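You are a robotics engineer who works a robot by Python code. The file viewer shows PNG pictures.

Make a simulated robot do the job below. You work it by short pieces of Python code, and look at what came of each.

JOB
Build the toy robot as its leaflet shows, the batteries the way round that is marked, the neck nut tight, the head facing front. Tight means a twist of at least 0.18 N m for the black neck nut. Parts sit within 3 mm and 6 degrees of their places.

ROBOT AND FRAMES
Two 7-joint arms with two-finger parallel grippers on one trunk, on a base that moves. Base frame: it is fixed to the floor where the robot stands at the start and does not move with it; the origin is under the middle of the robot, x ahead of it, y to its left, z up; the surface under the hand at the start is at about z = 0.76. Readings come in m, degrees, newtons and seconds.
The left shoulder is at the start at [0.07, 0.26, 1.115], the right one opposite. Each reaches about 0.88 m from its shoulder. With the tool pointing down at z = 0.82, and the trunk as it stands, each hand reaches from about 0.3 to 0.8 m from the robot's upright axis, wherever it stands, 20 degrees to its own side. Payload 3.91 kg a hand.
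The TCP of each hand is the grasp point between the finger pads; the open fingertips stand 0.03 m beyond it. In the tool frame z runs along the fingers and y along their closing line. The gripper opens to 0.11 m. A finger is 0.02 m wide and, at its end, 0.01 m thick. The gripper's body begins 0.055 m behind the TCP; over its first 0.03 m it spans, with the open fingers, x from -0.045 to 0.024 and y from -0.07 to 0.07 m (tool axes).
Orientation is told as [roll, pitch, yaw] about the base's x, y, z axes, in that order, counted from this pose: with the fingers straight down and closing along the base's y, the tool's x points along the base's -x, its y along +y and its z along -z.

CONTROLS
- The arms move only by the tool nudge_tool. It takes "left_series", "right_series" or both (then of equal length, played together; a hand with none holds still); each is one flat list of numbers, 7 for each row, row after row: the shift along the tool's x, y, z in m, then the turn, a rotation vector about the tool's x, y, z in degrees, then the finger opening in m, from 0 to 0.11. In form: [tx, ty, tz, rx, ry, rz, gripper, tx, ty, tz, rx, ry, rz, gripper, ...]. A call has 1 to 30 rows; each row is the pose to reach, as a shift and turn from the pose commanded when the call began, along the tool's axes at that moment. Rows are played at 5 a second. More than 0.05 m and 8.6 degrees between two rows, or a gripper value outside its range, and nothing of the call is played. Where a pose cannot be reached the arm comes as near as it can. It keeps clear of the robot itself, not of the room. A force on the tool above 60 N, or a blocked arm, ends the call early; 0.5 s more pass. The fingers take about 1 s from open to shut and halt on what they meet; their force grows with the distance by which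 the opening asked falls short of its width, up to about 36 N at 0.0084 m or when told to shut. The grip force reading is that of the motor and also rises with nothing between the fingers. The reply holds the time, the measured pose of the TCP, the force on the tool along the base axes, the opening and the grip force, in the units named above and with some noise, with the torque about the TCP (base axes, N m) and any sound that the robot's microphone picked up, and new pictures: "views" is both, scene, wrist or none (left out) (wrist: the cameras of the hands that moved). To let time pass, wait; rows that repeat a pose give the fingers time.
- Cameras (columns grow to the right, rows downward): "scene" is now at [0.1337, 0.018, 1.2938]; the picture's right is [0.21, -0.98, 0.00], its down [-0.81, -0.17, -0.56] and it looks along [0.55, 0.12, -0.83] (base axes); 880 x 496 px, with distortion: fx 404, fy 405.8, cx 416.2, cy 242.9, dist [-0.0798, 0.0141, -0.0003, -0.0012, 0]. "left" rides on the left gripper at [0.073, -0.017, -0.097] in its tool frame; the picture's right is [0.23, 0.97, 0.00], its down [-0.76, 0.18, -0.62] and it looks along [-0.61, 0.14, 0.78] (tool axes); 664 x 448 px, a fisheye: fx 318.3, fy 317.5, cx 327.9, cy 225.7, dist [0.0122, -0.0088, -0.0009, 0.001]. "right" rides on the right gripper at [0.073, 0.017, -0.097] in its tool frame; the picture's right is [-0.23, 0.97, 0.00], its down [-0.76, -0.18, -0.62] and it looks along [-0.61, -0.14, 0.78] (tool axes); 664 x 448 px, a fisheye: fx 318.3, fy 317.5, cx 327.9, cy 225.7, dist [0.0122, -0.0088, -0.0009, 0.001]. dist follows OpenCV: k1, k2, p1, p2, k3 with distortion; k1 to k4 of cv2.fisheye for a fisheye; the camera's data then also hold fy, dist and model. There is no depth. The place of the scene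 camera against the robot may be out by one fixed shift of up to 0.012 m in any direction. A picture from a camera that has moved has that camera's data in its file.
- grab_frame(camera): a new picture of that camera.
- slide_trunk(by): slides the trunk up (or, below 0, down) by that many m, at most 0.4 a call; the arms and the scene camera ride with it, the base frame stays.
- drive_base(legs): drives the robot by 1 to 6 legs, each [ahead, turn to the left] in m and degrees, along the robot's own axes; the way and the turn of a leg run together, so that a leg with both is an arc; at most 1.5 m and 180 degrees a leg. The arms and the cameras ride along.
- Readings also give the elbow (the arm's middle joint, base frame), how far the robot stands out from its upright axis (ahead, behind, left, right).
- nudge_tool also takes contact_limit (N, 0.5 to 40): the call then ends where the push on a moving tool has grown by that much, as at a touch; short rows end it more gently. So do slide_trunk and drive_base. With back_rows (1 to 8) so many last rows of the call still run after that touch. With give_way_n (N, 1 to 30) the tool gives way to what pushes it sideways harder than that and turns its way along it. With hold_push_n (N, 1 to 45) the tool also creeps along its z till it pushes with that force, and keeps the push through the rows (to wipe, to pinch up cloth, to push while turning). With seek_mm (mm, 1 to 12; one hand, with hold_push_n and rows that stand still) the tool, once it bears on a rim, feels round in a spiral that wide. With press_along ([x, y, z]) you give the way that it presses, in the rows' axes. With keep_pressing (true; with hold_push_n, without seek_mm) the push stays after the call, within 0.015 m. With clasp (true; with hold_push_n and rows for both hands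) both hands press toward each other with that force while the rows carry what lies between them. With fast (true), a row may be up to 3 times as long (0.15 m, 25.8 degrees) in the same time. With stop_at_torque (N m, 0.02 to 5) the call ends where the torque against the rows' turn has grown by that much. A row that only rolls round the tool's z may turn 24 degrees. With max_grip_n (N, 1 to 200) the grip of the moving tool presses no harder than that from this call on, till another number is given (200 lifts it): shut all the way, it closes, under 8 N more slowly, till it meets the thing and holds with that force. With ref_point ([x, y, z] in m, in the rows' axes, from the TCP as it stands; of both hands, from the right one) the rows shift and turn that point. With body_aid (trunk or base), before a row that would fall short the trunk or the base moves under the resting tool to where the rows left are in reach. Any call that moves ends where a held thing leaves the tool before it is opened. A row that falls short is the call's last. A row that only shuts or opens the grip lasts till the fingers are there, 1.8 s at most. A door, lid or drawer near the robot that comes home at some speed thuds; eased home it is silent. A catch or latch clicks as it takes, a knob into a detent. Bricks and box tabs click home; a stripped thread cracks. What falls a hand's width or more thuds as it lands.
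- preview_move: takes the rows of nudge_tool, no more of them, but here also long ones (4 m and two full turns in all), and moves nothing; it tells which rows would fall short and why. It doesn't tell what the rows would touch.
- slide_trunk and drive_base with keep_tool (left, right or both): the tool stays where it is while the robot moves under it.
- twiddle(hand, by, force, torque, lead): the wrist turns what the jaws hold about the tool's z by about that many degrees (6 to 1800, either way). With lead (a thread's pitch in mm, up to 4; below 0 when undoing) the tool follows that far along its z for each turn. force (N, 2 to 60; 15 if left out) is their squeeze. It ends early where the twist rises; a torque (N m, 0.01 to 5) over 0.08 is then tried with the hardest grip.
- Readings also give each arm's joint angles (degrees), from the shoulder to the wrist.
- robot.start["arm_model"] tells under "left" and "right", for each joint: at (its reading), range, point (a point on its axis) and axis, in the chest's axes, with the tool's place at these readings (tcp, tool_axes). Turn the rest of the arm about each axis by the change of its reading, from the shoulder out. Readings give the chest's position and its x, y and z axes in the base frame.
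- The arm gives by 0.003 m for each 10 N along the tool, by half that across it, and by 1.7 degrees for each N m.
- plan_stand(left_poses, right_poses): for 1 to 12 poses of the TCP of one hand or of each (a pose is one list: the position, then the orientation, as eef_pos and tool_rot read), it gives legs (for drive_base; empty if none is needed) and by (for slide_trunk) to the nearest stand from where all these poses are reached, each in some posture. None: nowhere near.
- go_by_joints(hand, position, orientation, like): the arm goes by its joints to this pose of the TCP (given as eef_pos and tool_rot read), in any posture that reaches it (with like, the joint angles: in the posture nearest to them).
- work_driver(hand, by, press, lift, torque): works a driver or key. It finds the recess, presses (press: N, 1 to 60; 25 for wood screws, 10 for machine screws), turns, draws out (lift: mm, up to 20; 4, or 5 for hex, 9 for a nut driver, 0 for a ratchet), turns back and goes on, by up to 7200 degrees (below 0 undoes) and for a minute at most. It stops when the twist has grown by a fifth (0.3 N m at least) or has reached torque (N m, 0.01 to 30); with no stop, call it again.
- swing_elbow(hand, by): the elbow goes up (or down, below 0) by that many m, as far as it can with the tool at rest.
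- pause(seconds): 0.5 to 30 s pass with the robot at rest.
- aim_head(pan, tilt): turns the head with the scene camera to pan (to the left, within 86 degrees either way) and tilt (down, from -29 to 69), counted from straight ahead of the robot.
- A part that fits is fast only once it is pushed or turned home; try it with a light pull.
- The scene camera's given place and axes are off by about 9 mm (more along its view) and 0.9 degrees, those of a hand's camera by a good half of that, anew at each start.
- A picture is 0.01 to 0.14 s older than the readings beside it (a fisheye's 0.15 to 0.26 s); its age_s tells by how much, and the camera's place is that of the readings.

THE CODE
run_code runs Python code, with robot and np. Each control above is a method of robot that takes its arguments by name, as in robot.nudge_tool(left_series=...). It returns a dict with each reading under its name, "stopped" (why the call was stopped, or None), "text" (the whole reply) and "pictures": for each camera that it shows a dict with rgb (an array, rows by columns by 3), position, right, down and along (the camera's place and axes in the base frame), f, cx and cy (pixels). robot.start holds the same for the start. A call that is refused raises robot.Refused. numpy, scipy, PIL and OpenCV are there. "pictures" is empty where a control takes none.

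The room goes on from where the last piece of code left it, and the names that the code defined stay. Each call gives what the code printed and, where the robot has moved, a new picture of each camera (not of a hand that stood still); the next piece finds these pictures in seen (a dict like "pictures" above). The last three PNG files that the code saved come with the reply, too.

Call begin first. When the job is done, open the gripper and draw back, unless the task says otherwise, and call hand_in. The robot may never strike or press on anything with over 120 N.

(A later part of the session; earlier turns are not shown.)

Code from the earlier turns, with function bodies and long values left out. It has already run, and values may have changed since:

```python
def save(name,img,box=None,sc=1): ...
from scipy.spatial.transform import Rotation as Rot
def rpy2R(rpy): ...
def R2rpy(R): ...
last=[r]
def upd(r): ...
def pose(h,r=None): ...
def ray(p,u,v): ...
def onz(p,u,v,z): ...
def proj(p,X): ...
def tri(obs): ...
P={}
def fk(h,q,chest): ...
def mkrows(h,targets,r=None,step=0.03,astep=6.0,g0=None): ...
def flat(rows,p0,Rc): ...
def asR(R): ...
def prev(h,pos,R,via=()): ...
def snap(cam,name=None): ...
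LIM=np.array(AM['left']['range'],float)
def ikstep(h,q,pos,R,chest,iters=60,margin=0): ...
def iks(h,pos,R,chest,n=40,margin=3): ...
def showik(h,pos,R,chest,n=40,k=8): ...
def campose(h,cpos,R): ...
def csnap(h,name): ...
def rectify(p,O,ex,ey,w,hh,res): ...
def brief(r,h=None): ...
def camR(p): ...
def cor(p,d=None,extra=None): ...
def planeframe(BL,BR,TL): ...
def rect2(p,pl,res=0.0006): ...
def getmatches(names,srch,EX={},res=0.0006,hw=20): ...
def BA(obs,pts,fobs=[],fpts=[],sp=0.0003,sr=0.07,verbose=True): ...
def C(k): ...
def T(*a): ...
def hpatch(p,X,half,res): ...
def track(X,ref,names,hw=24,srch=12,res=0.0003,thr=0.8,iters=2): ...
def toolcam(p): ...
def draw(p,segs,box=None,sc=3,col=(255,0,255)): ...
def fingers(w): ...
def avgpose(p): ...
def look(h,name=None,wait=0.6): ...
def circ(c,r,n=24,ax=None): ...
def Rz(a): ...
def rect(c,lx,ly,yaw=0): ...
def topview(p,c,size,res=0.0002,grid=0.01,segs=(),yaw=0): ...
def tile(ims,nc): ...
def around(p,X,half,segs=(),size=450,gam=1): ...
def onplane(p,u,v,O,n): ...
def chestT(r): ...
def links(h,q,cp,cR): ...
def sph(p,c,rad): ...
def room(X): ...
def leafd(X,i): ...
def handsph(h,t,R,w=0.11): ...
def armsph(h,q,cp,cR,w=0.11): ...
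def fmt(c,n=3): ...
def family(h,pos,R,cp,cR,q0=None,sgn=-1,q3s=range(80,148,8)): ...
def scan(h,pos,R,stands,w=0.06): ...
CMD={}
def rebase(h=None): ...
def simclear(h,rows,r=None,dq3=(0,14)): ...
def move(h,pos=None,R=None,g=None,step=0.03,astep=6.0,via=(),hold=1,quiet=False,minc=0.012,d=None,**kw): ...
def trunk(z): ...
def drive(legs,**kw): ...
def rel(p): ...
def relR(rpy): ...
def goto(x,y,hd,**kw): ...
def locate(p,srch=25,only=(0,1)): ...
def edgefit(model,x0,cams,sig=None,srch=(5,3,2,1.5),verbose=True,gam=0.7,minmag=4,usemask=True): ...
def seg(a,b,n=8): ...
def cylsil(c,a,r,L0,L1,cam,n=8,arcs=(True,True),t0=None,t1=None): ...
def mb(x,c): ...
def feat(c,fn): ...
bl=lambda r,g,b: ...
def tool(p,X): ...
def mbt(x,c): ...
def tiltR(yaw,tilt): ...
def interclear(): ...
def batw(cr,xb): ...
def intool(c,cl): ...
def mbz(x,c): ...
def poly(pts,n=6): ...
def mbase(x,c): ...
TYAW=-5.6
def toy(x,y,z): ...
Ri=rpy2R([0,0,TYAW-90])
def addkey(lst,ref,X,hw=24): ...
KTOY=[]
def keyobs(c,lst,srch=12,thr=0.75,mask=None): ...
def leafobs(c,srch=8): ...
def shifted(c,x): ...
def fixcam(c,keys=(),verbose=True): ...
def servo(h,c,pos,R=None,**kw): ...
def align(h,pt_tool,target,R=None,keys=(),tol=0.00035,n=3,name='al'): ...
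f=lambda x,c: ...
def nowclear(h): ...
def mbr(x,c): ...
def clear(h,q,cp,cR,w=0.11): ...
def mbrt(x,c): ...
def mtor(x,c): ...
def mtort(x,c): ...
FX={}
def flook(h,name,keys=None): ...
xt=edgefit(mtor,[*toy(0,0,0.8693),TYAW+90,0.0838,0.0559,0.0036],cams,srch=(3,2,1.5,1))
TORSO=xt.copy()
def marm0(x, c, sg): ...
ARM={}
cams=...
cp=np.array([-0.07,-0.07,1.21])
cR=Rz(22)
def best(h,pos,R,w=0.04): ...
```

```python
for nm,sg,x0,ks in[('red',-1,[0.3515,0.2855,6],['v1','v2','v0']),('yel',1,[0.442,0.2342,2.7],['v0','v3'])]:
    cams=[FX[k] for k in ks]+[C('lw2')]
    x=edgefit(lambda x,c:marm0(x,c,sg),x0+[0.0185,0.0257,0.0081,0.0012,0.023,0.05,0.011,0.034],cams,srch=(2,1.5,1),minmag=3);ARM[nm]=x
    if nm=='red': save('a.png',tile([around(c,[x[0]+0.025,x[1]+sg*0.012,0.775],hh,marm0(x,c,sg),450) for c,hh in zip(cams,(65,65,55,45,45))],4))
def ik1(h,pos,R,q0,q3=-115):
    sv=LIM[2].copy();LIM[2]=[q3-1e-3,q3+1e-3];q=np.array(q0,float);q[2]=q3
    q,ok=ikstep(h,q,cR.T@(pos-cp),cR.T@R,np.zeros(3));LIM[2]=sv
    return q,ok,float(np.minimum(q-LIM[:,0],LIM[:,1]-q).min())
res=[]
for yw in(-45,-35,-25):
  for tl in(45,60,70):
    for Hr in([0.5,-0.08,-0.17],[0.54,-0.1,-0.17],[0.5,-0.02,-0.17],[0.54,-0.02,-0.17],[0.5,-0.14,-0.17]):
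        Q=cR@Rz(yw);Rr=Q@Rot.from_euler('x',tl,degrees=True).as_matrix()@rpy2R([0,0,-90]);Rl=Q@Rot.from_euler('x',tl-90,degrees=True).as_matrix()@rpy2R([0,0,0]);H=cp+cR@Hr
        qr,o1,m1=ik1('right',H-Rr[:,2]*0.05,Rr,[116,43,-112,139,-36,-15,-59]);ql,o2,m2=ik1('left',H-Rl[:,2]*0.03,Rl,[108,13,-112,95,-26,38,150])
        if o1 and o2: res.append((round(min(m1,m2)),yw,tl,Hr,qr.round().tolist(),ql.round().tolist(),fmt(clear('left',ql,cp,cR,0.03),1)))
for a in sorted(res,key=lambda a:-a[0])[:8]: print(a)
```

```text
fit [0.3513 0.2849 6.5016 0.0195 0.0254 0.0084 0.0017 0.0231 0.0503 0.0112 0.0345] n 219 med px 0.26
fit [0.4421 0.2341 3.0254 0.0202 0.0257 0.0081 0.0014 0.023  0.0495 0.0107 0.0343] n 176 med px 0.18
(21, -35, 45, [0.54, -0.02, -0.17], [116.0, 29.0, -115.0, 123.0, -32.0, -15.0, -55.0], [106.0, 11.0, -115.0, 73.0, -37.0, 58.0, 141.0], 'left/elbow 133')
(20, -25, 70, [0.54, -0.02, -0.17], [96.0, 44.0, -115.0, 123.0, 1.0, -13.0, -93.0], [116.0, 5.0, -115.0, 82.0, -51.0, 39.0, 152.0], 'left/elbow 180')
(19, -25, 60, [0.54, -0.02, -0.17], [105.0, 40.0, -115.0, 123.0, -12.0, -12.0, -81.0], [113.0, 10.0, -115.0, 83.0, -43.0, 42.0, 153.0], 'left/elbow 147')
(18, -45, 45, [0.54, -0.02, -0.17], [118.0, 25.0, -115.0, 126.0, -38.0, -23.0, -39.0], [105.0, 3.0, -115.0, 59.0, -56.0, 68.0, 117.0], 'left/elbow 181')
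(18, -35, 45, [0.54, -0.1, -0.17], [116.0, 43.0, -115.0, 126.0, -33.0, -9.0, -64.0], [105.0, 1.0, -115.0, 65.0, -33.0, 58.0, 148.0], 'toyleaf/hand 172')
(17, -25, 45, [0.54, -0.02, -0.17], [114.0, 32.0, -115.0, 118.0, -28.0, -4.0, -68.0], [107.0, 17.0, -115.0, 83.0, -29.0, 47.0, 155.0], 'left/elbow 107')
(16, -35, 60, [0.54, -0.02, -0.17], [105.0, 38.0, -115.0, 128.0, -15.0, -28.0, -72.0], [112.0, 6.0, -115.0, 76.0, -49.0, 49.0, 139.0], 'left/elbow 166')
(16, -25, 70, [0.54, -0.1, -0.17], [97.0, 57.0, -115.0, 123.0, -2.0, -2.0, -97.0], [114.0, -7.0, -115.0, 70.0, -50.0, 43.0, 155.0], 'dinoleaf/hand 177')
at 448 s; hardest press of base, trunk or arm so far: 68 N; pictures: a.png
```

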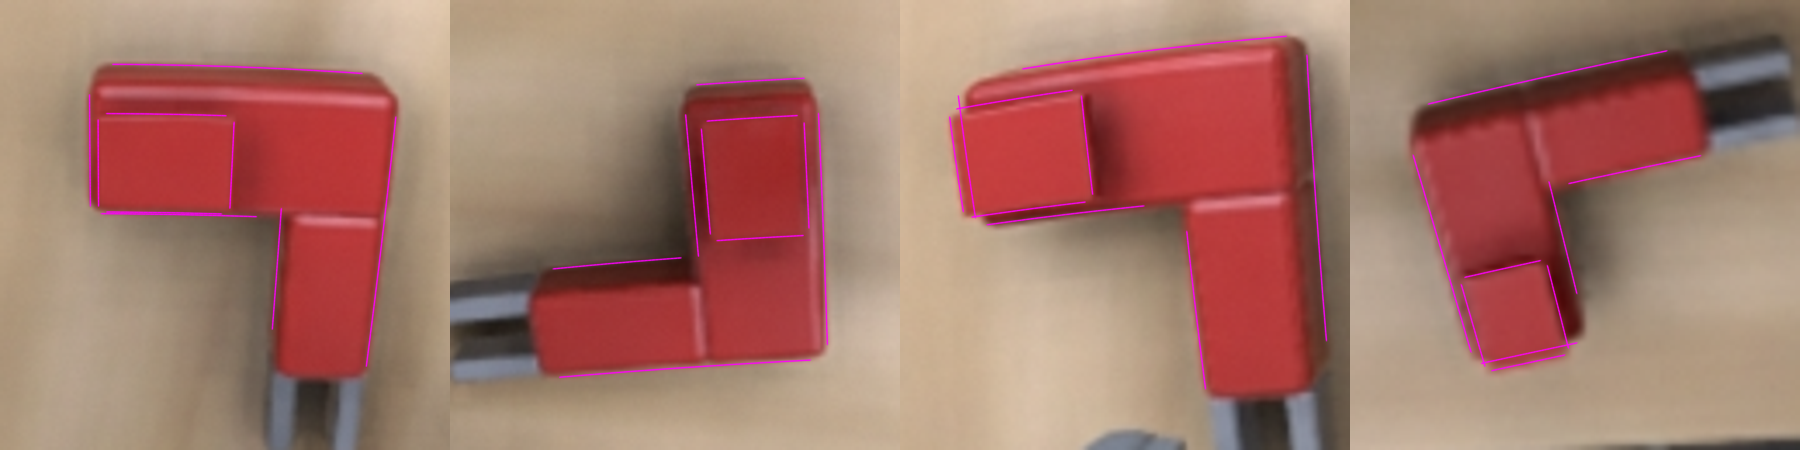

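```python
move('left',[0.42,0.27,1.0],[0,0,-60],astep=8)
move('left',rel([0.42,0.14,-0.13]),relR([0,0,-90]))
drive([[0.04,0],[0,24.5]])
r=upd(robot.aim_head(pan=0,tilt=50))
def armframe(x,sg):
    Q=Rz(x[2]);return np.array([x[0],x[1],0.7598]),np.stack([Q[:,0],sg*Q[:,1],np.array([0,0,1.])],1)   # columns u,f,n
def armlines(O,A,c,which='all'):
    W=lambda u,f,n:O+A@np.array([u,f,n])*1e-3;L=[];d=c['position']
    def box(u0,u1,f0,f1,n0,n1,b=0):
        out=[];lo=np.array([u0,f0,n0]);hi=np.array([u1,f1,n1]);e=(d-O)@A*1e3
        vis=lambda ax,s_:(e[ax]>hi[ax]) if s_ else (e[ax]<lo[ax])
        for ax in range(3):
            a1,a2=[k for k in range(3) if k!=ax]
            for s1 in(0,1):
                for s2 in(0,1):
                    v1,v2=vis(a1,s1),vis(a2,s2)
                    if (v1!=v2) or (v1 and v2 and b==0):
                        p=np.zeros(3);p[a1]=(hi[a1]-b) if s1 else (lo[a1]+b);p[a2]=(hi[a2]-b) if s2 else (lo[a2]+b);q=p.copy();p[ax]=lo[ax];q[ax]=hi[ax]
                        if hi[ax]-lo[ax]>5: out+=poly([W(*p),W(*q)],6)
        return out
    L+=box(0,50,-11,11,0,18,0.4)+box(34,50,11,43,0,18,0.4)+box(1.3,23,-8.2,8.2,22.5,25.5)
    return L
sg=-1;O,A=armframe(ARM['red'],sg);gp=O+A@[0.042,0.032,0];Rg=rpy2R([0,0,ARM['red'][2]-90])
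move('left',[gp[0],gp[1],0.95],Rg,g=0.032);nowclear('left')
move('left',[gp[0],gp[1],0.82],Rg,step=0.02,hold=2);nowclear('left')
c=flook('left','w0')
save('a.png',around(c,O+A@[0.025,0.015,0.01],110,armlines(O,A,c)+[tool(c,f) for f in fingers(0.034)],800))
```

```text
left t 450.3 pos [0.4199, 0.2723, 0.9988] rot [0.2, 0.0, -60.1] F [0.0, 0.1, -0.3] M [-0.02, 0.02, 0.0] w 0.1098 gf 0.1 q [115, 45, -121, 104, -74, 14, 89] elb [0.25, 0.43, 1.32] out 0.589
left t 452.9 pos [0.317, 0.0556, 1.0833] rot [0.0, -0.1, -92.6] F [-0.6, 0.1, -0.2] M [-0.04, 0.01, 0.02] w 0.1098 gf 0.0 q [125, 21, -109, 124, -67, 24, 103] elb [0.28, 0.29, 1.42] out 0.438
[-0.0729, -0.0609, 21.0] [-0.0717, -0.0631, 1.2145] None ['head pan, tilt: [-0.1, 50.0]', 'hardest press of base, trunk or arm so far: 68 N', 'stops so far: 1']
left t 459.0 pos [0.3945, 0.257, 0.9504] rot [-0.1, 0.2, -83.6] F [0.0, -0.6, -0.4] M [0.0, 0.03, 0.0] w 0.0461 gf 0.3 q [108, 12, -122, 92, -61, 16, 64] elb [0.22, 0.38, 1.32] out 0.387
   now left/elbow 128 sill/cam 208 toyleaf/hand 214 dinoleaf/hand 320
left t 461.3 pos [0.3951, 0.2564, 0.8213] rot [-0.2, 0.2, -83.6] F [0.9, -0.6, 0.9] M [-0.01, 0.01, -0.01] w 0.0327 gf 0.0 q [94, 9, -128, 83, -53, 8, 61] elb [0.24, 0.37, 1.22] out 0.371
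   now left/elbow 139 sill/cam 139 toyleaf/hand 160 dinoleaf/hand 290
fix left 4 0 [ 0.09  0.03  0.03  0.   -0.    0.  ] res 0.05 toy marks off mm []
at 462 s; hardest press of base, trunk or arm so far: 68 N; pictures: scene, right, left, a.png
```

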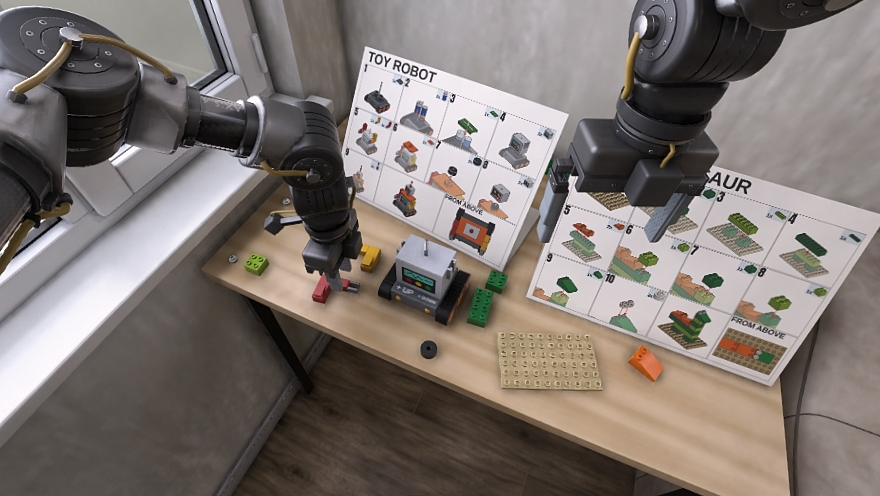

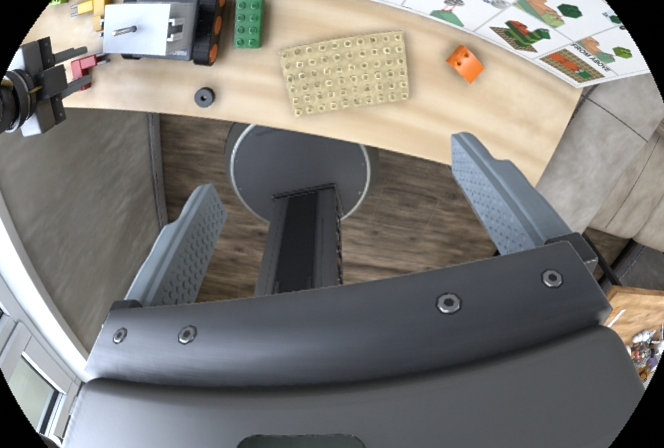

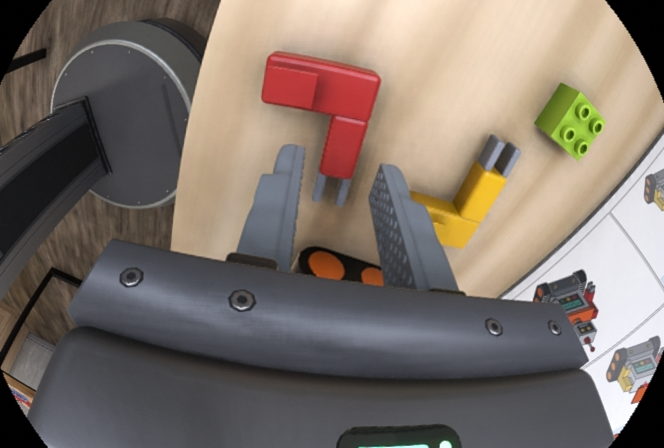

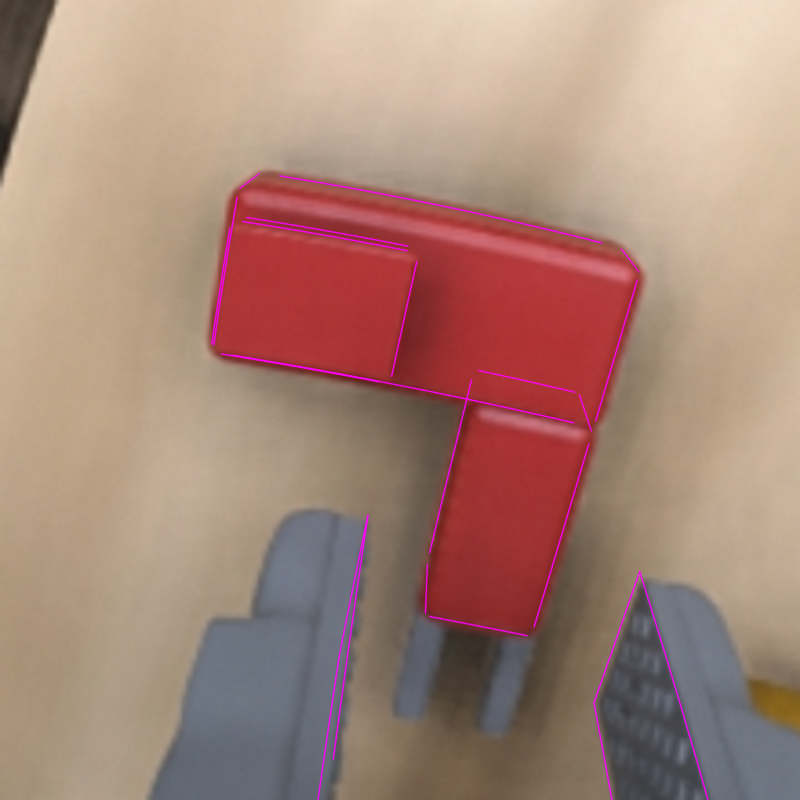

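```python
r=servo('left',c,[gp[0],gp[1],0.792],step=0.005,contact_limit=3,g=0.028)
move('left',g=0.0,hold=4,max_grip_n=22)
c0=flook('left','w1')
move('left',d=[0,0,0.04],step=0.01)
look('left','w2');tc=toolcam(P['w2'])
Ot=(O-c0['pt'])@c0['Rt'];At=c0['Rt'].T@A;print(Ot,At)
At=np.round(At)
def inhand(x,O0,A0,piv):
    Q=Rot.from_rotvec(x[3:6],degrees=True).as_matrix();return piv+x[:3]*1e-3+Q@(O0-piv),Q@A0
piv=np.array([0,0,0.022]);Ot[1]=-0.042*At[1,0]
x=edgefit(lambda x,c:armlines(*inhand(x,Ot,At,piv),c),np.zeros(6),[tc],sig=[2,0.3,0.5,0.2,0.5,0.3],usemask=False,srch=(2,1.5,1),minmag=3)
OL,AL=inhand(x,Ot,At,piv)
save('a.png',around(tc,OL+AL@[0.025,0.015,0.01],110,armlines(OL,AL,tc),800))
```

```text
left t 463.6 pos [0.3962, 0.2573, 0.7914] rot [-0.2, 0.2, -83.6] F [0.3, 0.1, -0.1] M [0.04, 0.02, 0.0] w 0.0275 gf 0.0 q [89, 8, -127, 79, -54, 6, 58] elb [0.24, 0.37, 1.19] out 0.37
left t 465.3 pos [0.3962, 0.2582, 0.7904] rot [-0.1, -0.2, -83.6] F [-0.4, 0.3, 0.9] M [-0.01, 0.02, 0.02] w 0.0172 gf 20.9 q [89, 9, -127, 79, -54, 6, 58] elb [0.24, 0.37, 1.19] out 0.372
fix left 2 0 [ 0.36  0.31  0.48 -0.   -0.01  0.01] res 0.09 toy marks off mm []
left t 467.1 pos [0.3972, 0.2588, 0.8314] rot [-0.1, -0.2, -83.6] F [0.2, -0.1, -0.7] M [-0.01, -0.02, 0.02] w 0.0172 gf 20.9 q [94, 10, -124, 83, -57, 7, 59] elb [0.23, 0.37, 1.22] out 0.381
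[ 0.0315 -0.0426  0.0313] [[ 0.0012 -1.     -0.0026]
 [ 1.      0.0012 -0.0013]
 [-0.0013  0.0026 -1.    ]]
fit [ 0.8253  0.3489 -0.8684 -0.0091  1.2034 -0.3717] n 83 med px 0.41
at 468 s; hardest press of base, trunk or arm so far: 68 N; pictures: scene, left, a.png
```

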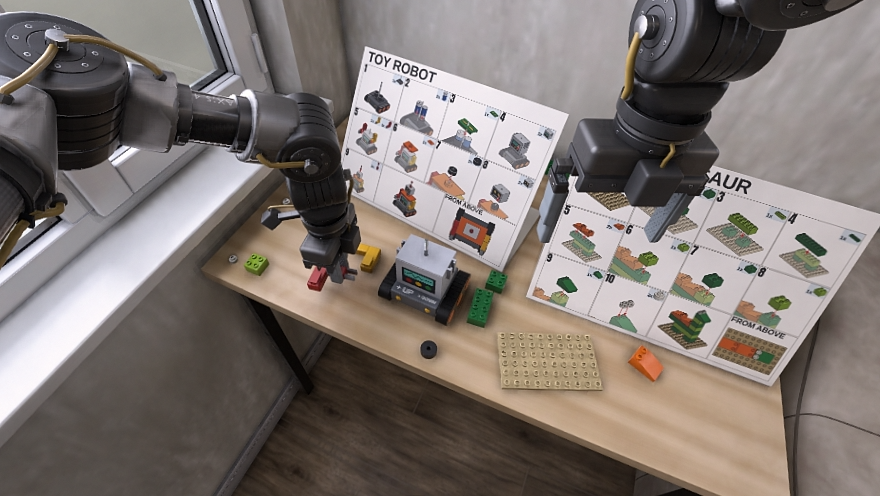

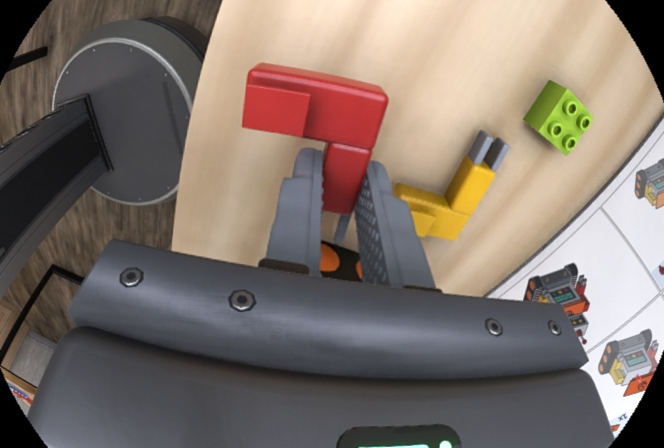

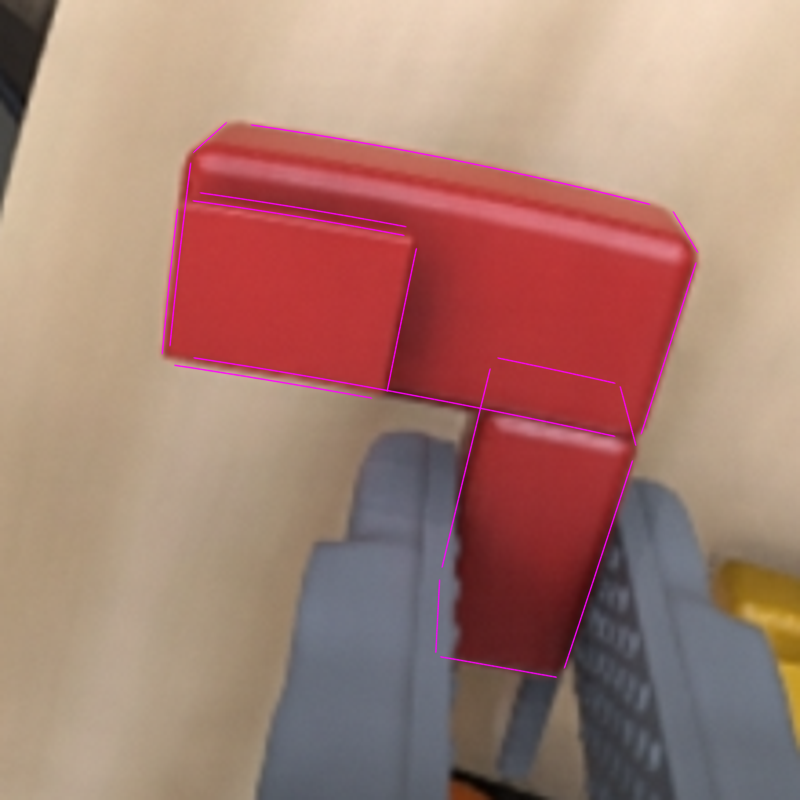

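```python
OL=np.array([0.032,-0.0416,0.031]);AL=At.copy()
def handover_setup(OL,AL):
    cp,cR=chestT(last[0]);Q=cR@Rz(-35);Rl=Q@Rot.from_euler('x',-45,degrees=True).as_matrix()@rpy2R([0,0,0]);H=cp+cR@[0.54,-0.02,-0.17]
    pl=H-Rl[:,2]*0.03
    move('left',d=[0,0,0.16],step=0.025)
    move('left',pl,Rl,astep=7,step=0.025)
    O,A=pl+Rl@OL,Rl@AL
    Rr=np.stack([A[:,2],np.cross(A[:,0],A[:,2]),A[:,0]],1);pr=O+A@[-0.012,0,0.0065]
    return pr,Rr
pr,Rr=handover_setup(OL,AL)
move('right',pr-Rr[:,2]*0.13+[0,0,0.01],Rr,g=0.036,astep=7);interclear()
move('right',pr-Rr[:,2]*0.035,Rr,step=0.02,hold=2);interclear()
cl=flook('left','x0');cr=flook('right','x1');cs=flook('scene','x2')
O,A=tool(cl,OL),cl['Rt']@AL
save('a.png',tile([around(c,O+A@[0.015,0.01,0.01],hh,armlines(O,A,c)+[tool(cr,f) for f in fingers(0.038)],650) for c,hh in((cl,130),(cr,80),(cs,50))],2))
```

```text
left t 469.5 pos [0.3977, 0.2591, 0.9916] rot [-0.2, -0.2, -83.6] F [-0.7, 0.1, -0.8] M [-0.02, 0.0, 0.0] w 0.0172 gf 21.0 q [110, 14, -117, 92, -67, 19, 62] elb [0.21, 0.39, 1.33] out 0.396
left t 472.5 pos [0.443, 0.1345, 1.0652] rot [-44.8, -0.1, -13.5] F [0.3, -0.5, -0.9] M [-0.02, 0.01, -0.01] w 0.0168 gf 20.6 q [98, 10, -94, 66, -69, 49, 121] elb [0.24, 0.38, 1.26] out 0.37
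right t 475.6 pos [0.3781, -0.0033, 1.1887] rot [0.1, 45.2, -103.8] F [0.0, 0.4, -0.2] M [0.03, -0.02, -0.02] w 0.0363 gf 0.0 q [134, 41, -108, 138, -41, -2, -41] elb [0.38, -0.41, 1.42] out 0.37
hands apart 116 mm hand hand
right t 477.5 pos [0.3931, 0.0635, 1.1097] rot [0.1, 45.1, -103.8] F [0.6, 0.3, 1.2] M [0.02, 0.0, 0.03] w 0.0363 gf 0.1 q [120, 30, -111, 131, -37, -16, -46] elb [0.43, -0.32, 1.38] out 0.37
hands apart 30 mm hand hand
fix left 8 3 [ 0.02  0.22 -1.13 -0.02  0.04  0.03] res 0.08 toy marks off mm [[0.1, 0.1], [0.0, -0.0], [0.1, -0.2]]
fix right 34 3 [ 0.65  0.24 -0.35 -0.05 -0.08  0.07] res 0.06 toy marks off mm [[-0.0, 0.5], [-0.1, 0.2], [0.1, -0.1]]
fix scene 67 3 [-0.    0.54  0.14  0.01  0.   -0.01] res 0.04 toy marks off mm [[-0.2, 0.4], [-0.4, 0.1], [0.1, -0.1]]
at 479 s; hardest press of base, trunk or arm so far: 68 N; pictures: scene, right, left, a.png
```

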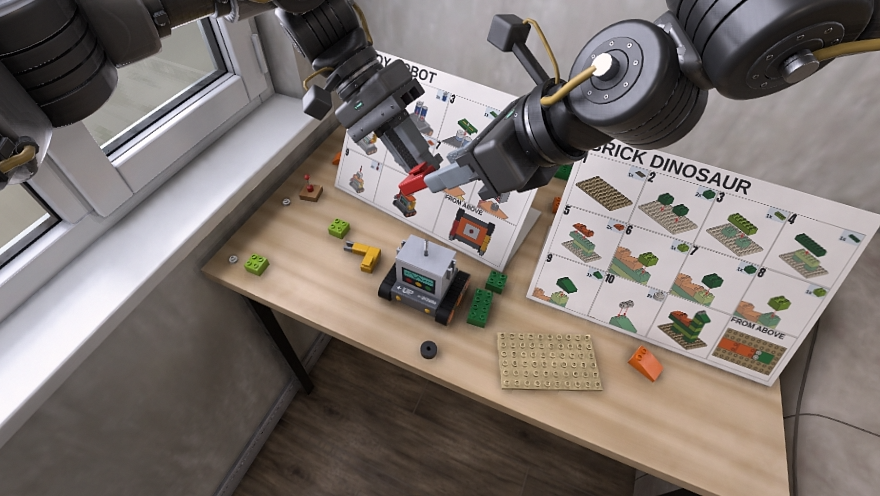

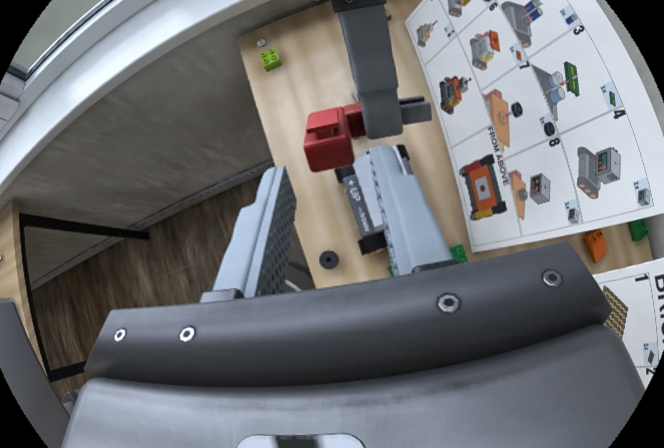

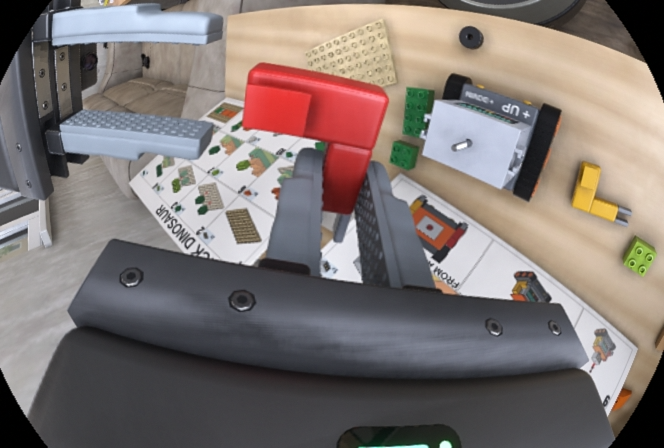

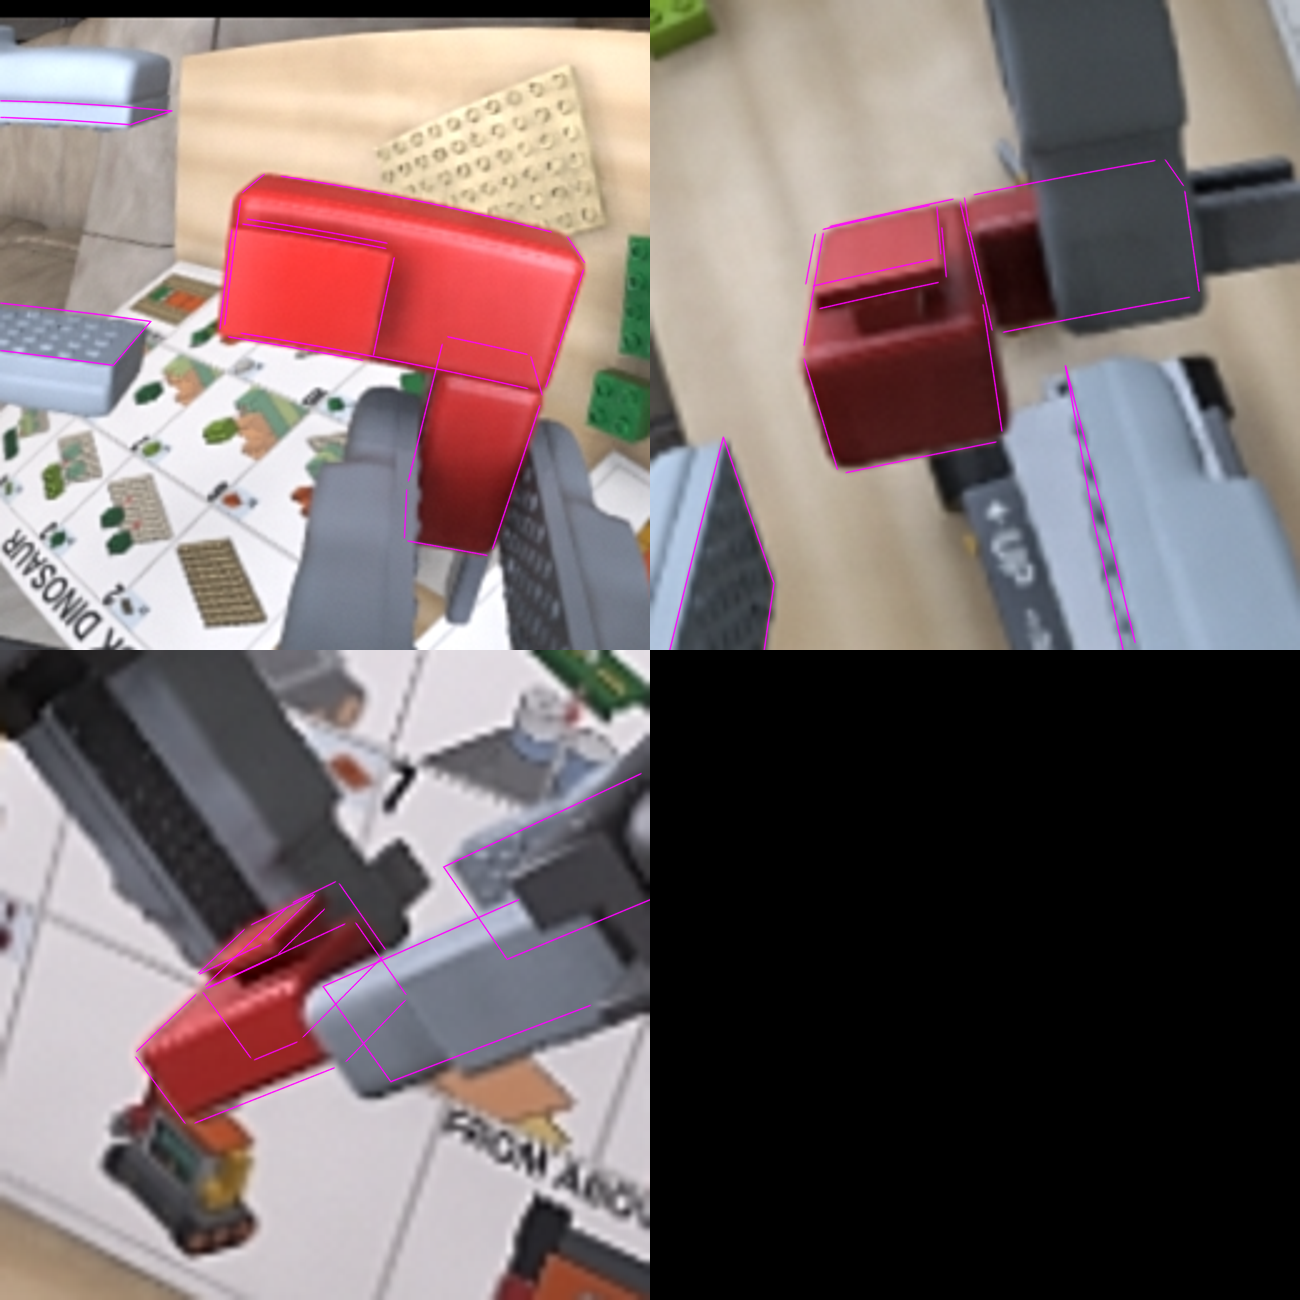

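```python
def handover_in(OL,AL,cl,cr):
    O,A=tool(cl,OL),cl['Rt']@AL
    Rr=np.stack([A[:,2],np.cross(A[:,0],A[:,2]),A[:,0]],1);pr=O+A@[-0.012,0,0.0065]
    r=servo('right',cr,pr,Rr,step=0.005,contact_limit=3)
    cl=flook('left','x0');cr=flook('right','x1')
    O,A=tool(cl,OL),cl['Rt']@AL;print('part in right frame',(O-cr['pt'])@cr['Rt'],'\n',cr['Rt'].T@A)
    save('a.png',tile([around(c,O+A@[0.015,0.01,0.01],hh,armlines(O,A,c)+[tool(cr,f) for f in fingers(0.038)],650) for c,hh in((cl,130),(cr,80))],2))
    return cl,cr
cl,cr=handover_in(OL,AL,cl,cr)
```

```text
right t 481.5 pos [0.4008, 0.0881, 1.0833] rot [0.2, 45.1, -103.7] F [0.2, -0.3, 0.6] M [-0.03, -0.02, 0.0] w 0.0363 gf 0.0 q [116, 27, -111, 127, -36, -18, -49] elb [0.44, -0.3, 1.36] out 0.37
fix left 7 3 [ 0.08  0.32 -1.32 -0.02  0.04  0.03] res 0.07 toy marks off mm [[0.1, 0.1], [-0.0, -0.0], [0.1, -0.2]]
fix right 36 2 [ 0.24 -0.   -0.35 -0.03 -0.06  0.08] res 0.05 toy marks off mm [[-0.0, 0.0], [0.1, 0.3]]
part in right frame [-0.0056 -0.0016  0.0117] 
 [[ 0.0038  0.0024  1.    ]
 [-0.0008  1.     -0.0024]
 [ 1.      0.0008 -0.0038]]
at 483 s; hardest press of base, trunk or arm so far: 68 N; pictures: scene, right, a.png
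```

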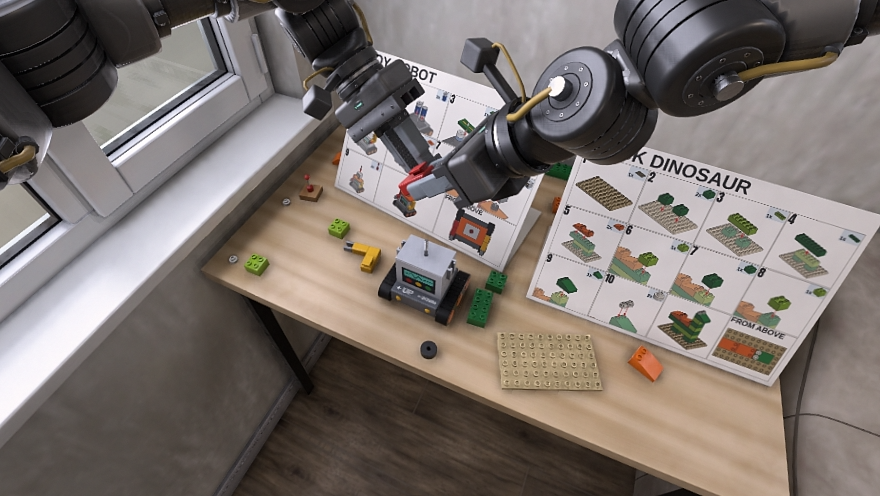

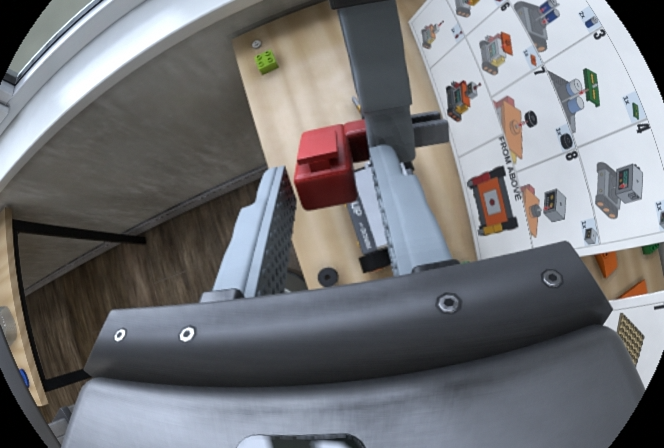

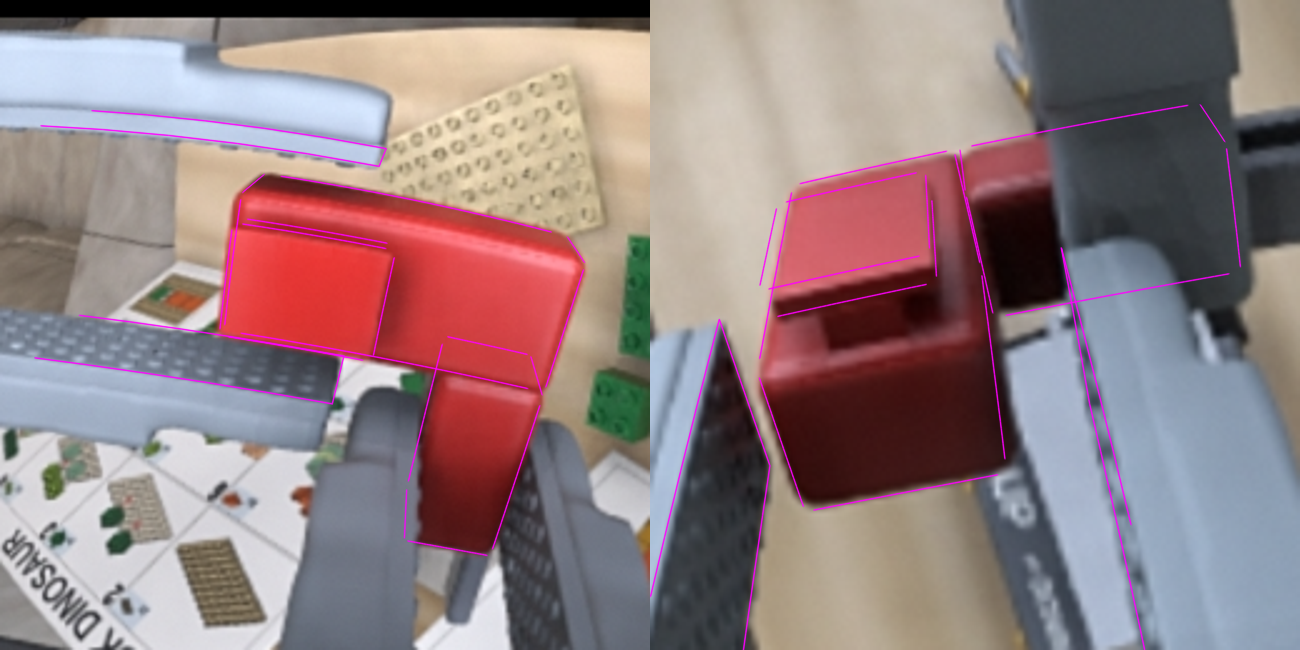

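```python
def handover_swap(cl,cr,OL,AL):
    O,A=tool(cl,OL),cl['Rt']@AL;o=(O-cr['pt'])@cr['Rt']
    move('right',d=cr['Rt']@[0,0.8*o[1],0],quiet=True)
    move('right',g=0.0,hold=4,max_grip_n=28)
    assert 0.018<last[0]['right_grip_width']<0.025
    move('left',g=0.023,hold=4)
    move('left',d=-0.03*CMD['left'][1][:,2],step=0.006,contact_limit=3)
    move('left',g=0.05,hold=3,quiet=True)
    cl=flook('left','x3');cr=flook('right','x4')
    return cl,cr,np.array([o[0],0,o[2]]),np.round(cr['Rt'].T@A)
cl,cr,OR0,AR0=handover_swap(cl,cr,OL,AL)
def armlines(O,A,c,dims=(18,22.3,25.2,8.2,1.3,23)):
    th,t0,t1,tw,ua,ub=dims
    W=lambda u,f,n:O+A@np.array([u,f,n])*1e-3;e=(c['position']-O)@A*1e3
    B=[(np.array([0,-11,0]),np.array([50,11,th]),0.4),(np.array([33.5,11,0]),np.array([50,43,th]),0.4),(np.array([ua,-tw,t0]),np.array([ub,tw,t1]),0)]
    B0=[(np.array([0,-11,0]),np.array([50,11,18])),(np.array([33.5,11,0]),np.array([50,43,18])),(np.array([1.3,-8.2,22.3]),np.array([23,8.2,25.2]))]
    e0=c.get('e0',e);L=[]
    for ib,(lo,hi,b) in enumerate(B):
        l0,h0=B0[ib];vis=lambda ax,s_:(e0[ax]>h0[ax]) if s_ else (e0[ax]<l0[ax])
        for ax in range(3):
            a1,a2=[k for k in range(3) if k!=ax]
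            if h0[ax]-l0[ax]<5: continue
            for s1 in(0,1):
                for s2 in(0,1):
                    v1,v2=vis(a1,s1),vis(a2,s2)
                    if not((v1!=v2) or (v1 and v2 and b==0)): continue
                    if ib==1 and ((a1==1 and s1==0) or (a2==1 and s2==0)): continue
                    def ends(lo,hi):
                        p=np.zeros(3);p[a1]=(hi[a1]-b) if s1 else (lo[a1]+b);p[a2]=(hi[a2]-b) if s2 else (lo[a2]+b);q=p.copy();p[ax]=lo[ax];q[ax]=hi[ax]
                        return seg(p+(q-p)*0.08,q-(q-p)*0.08,6)
                    S,S0=ends(lo,hi),ends(l0,h0)
                    for i in range(6):
                        m=(S0[i]+S0[i+1])/2;hid=False
                        for jb,(l2,h2) in enumerate(B0+c.get('occ',[])):
                            if jb==ib: continue
                            d=e0-m;ta=(l2-0.3-m)/d;tb=(h2+0.3-m)/d
                            if max(np.minimum(ta,tb).max(),0)<np.maximum(ta,tb).min(): hid=True
                        if not hid: L.append(np.array([W(*S[i]),W(*S[i+1])]))
    return L
def prep(c,O,A):
    c=dict(c);c['e0']=(c['position']-O)@A*1e3;c['occ']=[(np.array([-70,11,-4.]),np.array([18.5,23,17.])),(np.array([-70,-23,-4.]),np.array([18.5,-11,17.]))];return c
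cams=[prep(intool(c,cr),OR0,AR0) for c in(cr,cl)];piv=np.array([0,0,0.021])
mf=lambda x,c:armlines(*inhand(x,OR0,AR0,piv),c,(18,x[6],x[7],x[8],x[9],x[10]))
xr=edgefit(mf,[0,0,0,0,0,0,22.3,25.2,8.2,1.3,23],cams,sig=[2,0.3,2,0.2,1,0.2,1,1,0.5,0.5,0.5],usemask=False,srch=(2.5,1.5,1),minmag=3)
OR,AR=inhand(xr,OR0,AR0,piv);print(OR,AR)
save('a.png',tile([around(c,OR+AR@[0.02,0.01,0.01],hh,mf(xr,c),650) for c,hh in zip(cams,(70,100))],2))
```

```text
right t 485.4 pos [0.3986, 0.0878, 1.0845] rot [0.0, 45.1, -103.6] F [1.9, 0.8, 0.7] M [0.07, 0.02, -0.08] w 0.0232 gf 24.5 q [116, 27, -111, 127, -36, -19, -49] elb [0.44, -0.3, 1.35] out 0.37
left t 487.0 pos [0.4428, 0.1347, 1.0639] rot [-44.8, 0.2, -13.6] F [-0.9, 0.0, -0.1] M [0.02, 0.04, 0.02] w 0.023 gf 0.1 q [98, 10, -94, 65, -69, 49, 121] elb [0.23, 0.37, 1.26] out 0.369
left t 488.6 pos [0.4482, 0.1542, 1.0837] rot [-45.0, 0.2, -13.6] F [0.6, -0.4, 0.4] M [0.01, 0.0, 0.02] w 0.023 gf 0.1 q [101, 10, -98, 61, -71, 55, 117] elb [0.23, 0.37, 1.28] out 0.369
fix left 13 3 [ 0.24  0.27  0.31 -0.02 -0.    0.03] res 0.06 toy marks off mm [[0.1, 0.2], [-0.1, -0.1], [0.2, -0.0]]
fix right 36 0 [ 0.16 -0.16 -0.59 -0.02 -0.03 -0.04] res 0.04 toy marks off mm []
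fit [-0.5513  0.0435  0.9927 -0.9639 -0.1936  0.0314 22.2336 24.9454  7.6609 -0.2937 22.0455] n 153 med px 0.41
[-0.0061 -0.0001  0.0127] [[-0.0034 -0.0005  1.    ]
 [ 0.0168  0.9999  0.0006]
 [ 0.9999 -0.0168  0.0034]]
at 491 s; hardest press of base, trunk or arm so far: 68 N; pictures: scene, right, left, a.png
```

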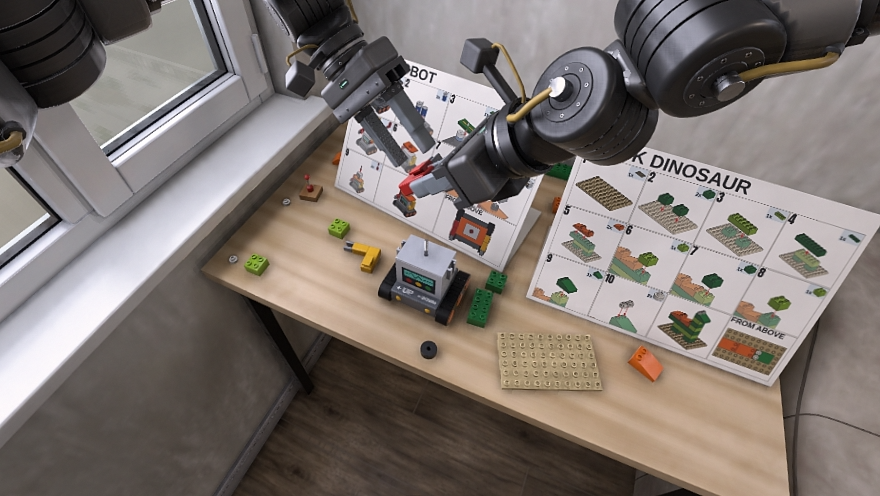

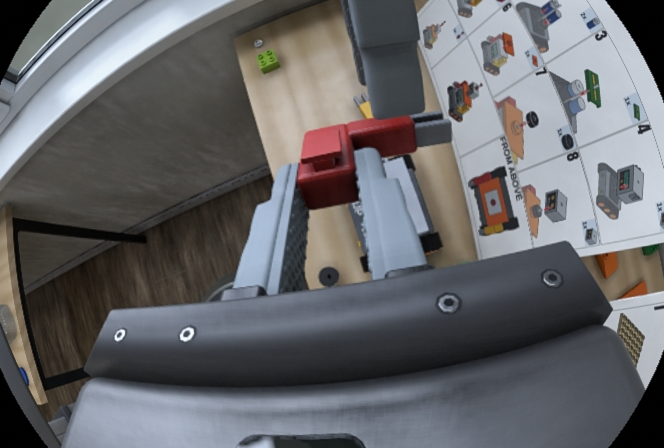

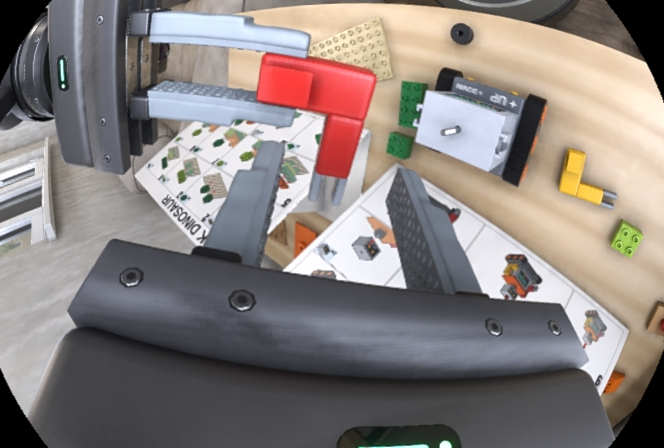

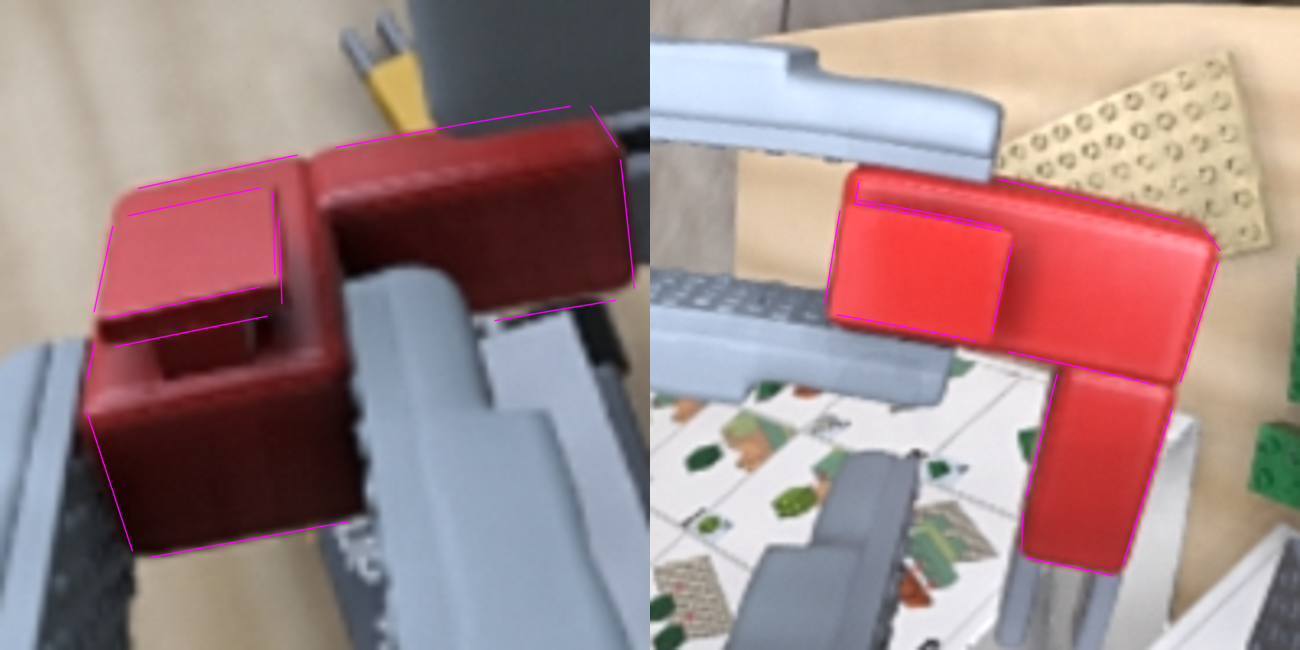

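```python
move('left',d=-0.05*CMD['left'][1][:,2],step=0.02)
move('left',rel([0.46,0.2,-0.15]),relR([0,0,-60]),g=0.11,astep=7);nowclear('left')
TQ=Rz(TORSO[3]-90);TC=np.array([TORSO[0],TORSO[1],0])
def tor(x,y,z): return TC+TQ@np.array([x,y,z])
tab=np.array([0.0175,0.0,0.0347]);Rp=rpy2R([0,0,TORSO[3]])
move('right',[0.42,0.08,1.05],[0,0,-150],astep=8)
move('right',tor(0,0.0441,1.0)-Rp@tab,Rp,astep=8,via=[([0.44,0.12,1.04],[0,0,-215])]);interclear()
move('right',tor(0,0.0441,0.93)-Rp@tab,Rp,step=0.02)
move('right',tor(0,0.047,0.878)-Rp@tab,Rp,step=0.008,contact_limit=3);interclear()
cr=flook('right','y0');cs=flook('scene','y1')
def slot(sg,z=0.869):
    return [np.array([tor(x*s2*1e-3,sg*y*1e-3,z) for x,y in[(12,42),(12,48.7),(5,48.7),(5,46.2),(9.3,46.2),(9.3,42)]]) for s2 in(-1,1)]
def tabw(c): return [tool(c,rect([tab[0],0,z],0.0027,0.016)) for z in(0.0125,0.0347)]
save('a.png',tile([around(c,tor(0,0.04,0.87),hh,slot(1)+tabw(cr)+mtor(TORSO,c),650) for c,hh in((cr,90),(cs,45))],2))
```

```text
left t 492.2 pos [0.4559, 0.1881, 1.1219] rot [-44.7, -0.2, -13.5] F [-0.3, -0.4, 0.3] M [0.02, 0.03, -0.01] w 0.0499 gf 0.0 q [108, 8, -109, 55, -70, 67, 112] elb [0.23, 0.36, 1.32] out 0.367
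left t 494.5 pos [0.2797, 0.2865, 1.0626] rot [0.1, 0.0, -38.6] F [-0.6, 0.7, -0.3] M [0.0, 0.04, -0.01] w 0.1096 gf 0.1 q [122, 29, -113, 120, -70, 21, 120] elb [0.12, 0.46, 1.39] out 0.49
   now left/elbow 60 sill/hand 212 toyleaf/hand 373 dinoleaf/hand 454
right t 497.1 pos [0.4208, 0.0802, 1.0499] rot [0.2, 0.0, -149.9] F [0.1, -1.1, 0.7] M [0.01, 0.03, 0.03] w 0.0232 gf 24.5 q [120, 3, -117, 96, -62, 28, -7] elb [0.4, -0.15, 1.39] out 0.491
right t 501.2 pos [0.4494, 0.1766, 1.0348] rot [0.3, 0.1, 84.7] F [-0.7, 1.0, 0.6] M [0.02, 0.01, 0.01] w 0.0232 gf 24.5 q [111, -13, -116, 62, -72, 33, 101] elb [0.36, -0.06, 1.34] out 0.49
hands apart 68 mm w6 w5
right t 502.6 pos [0.4489, 0.1768, 0.9652] rot [0.2, 0.1, 84.8] F [0.2, -0.8, -0.6] M [0.02, -0.02, -0.01] w 0.0232 gf 24.6 q [104, -12, -118, 62, -69, 26, 103] elb [0.38, -0.05, 1.29] out 0.49
right t 505.1 pos [0.452, 0.1796, 0.9128] rot [0.3, 0.1, 84.8] F [-0.1, -0.4, 0.2] M [-0.02, -0.02, 0.01] w 0.0232 gf 24.2 q [99, -14, -122, 59, -64, 25, 103] elb [0.38, -0.04, 1.25] out 0.49
hands apart 70 mm hand w5
fix right 14 0 [ 0.2  -0.04  0.25 -0.02 -0.01  0.02] res 0.04 toy marks off mm []
fix scene 79 3 [-0.12  0.38  0.08  0.01 -0.01  0.01] res 0.05 toy marks off mm [[-0.1, 0.5], [-0.4, -0.0], [0.1, 0.3]]
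at 506 s; hardest press of base, trunk or arm so far: 68 N; pictures: scene, right, left, a.png
```

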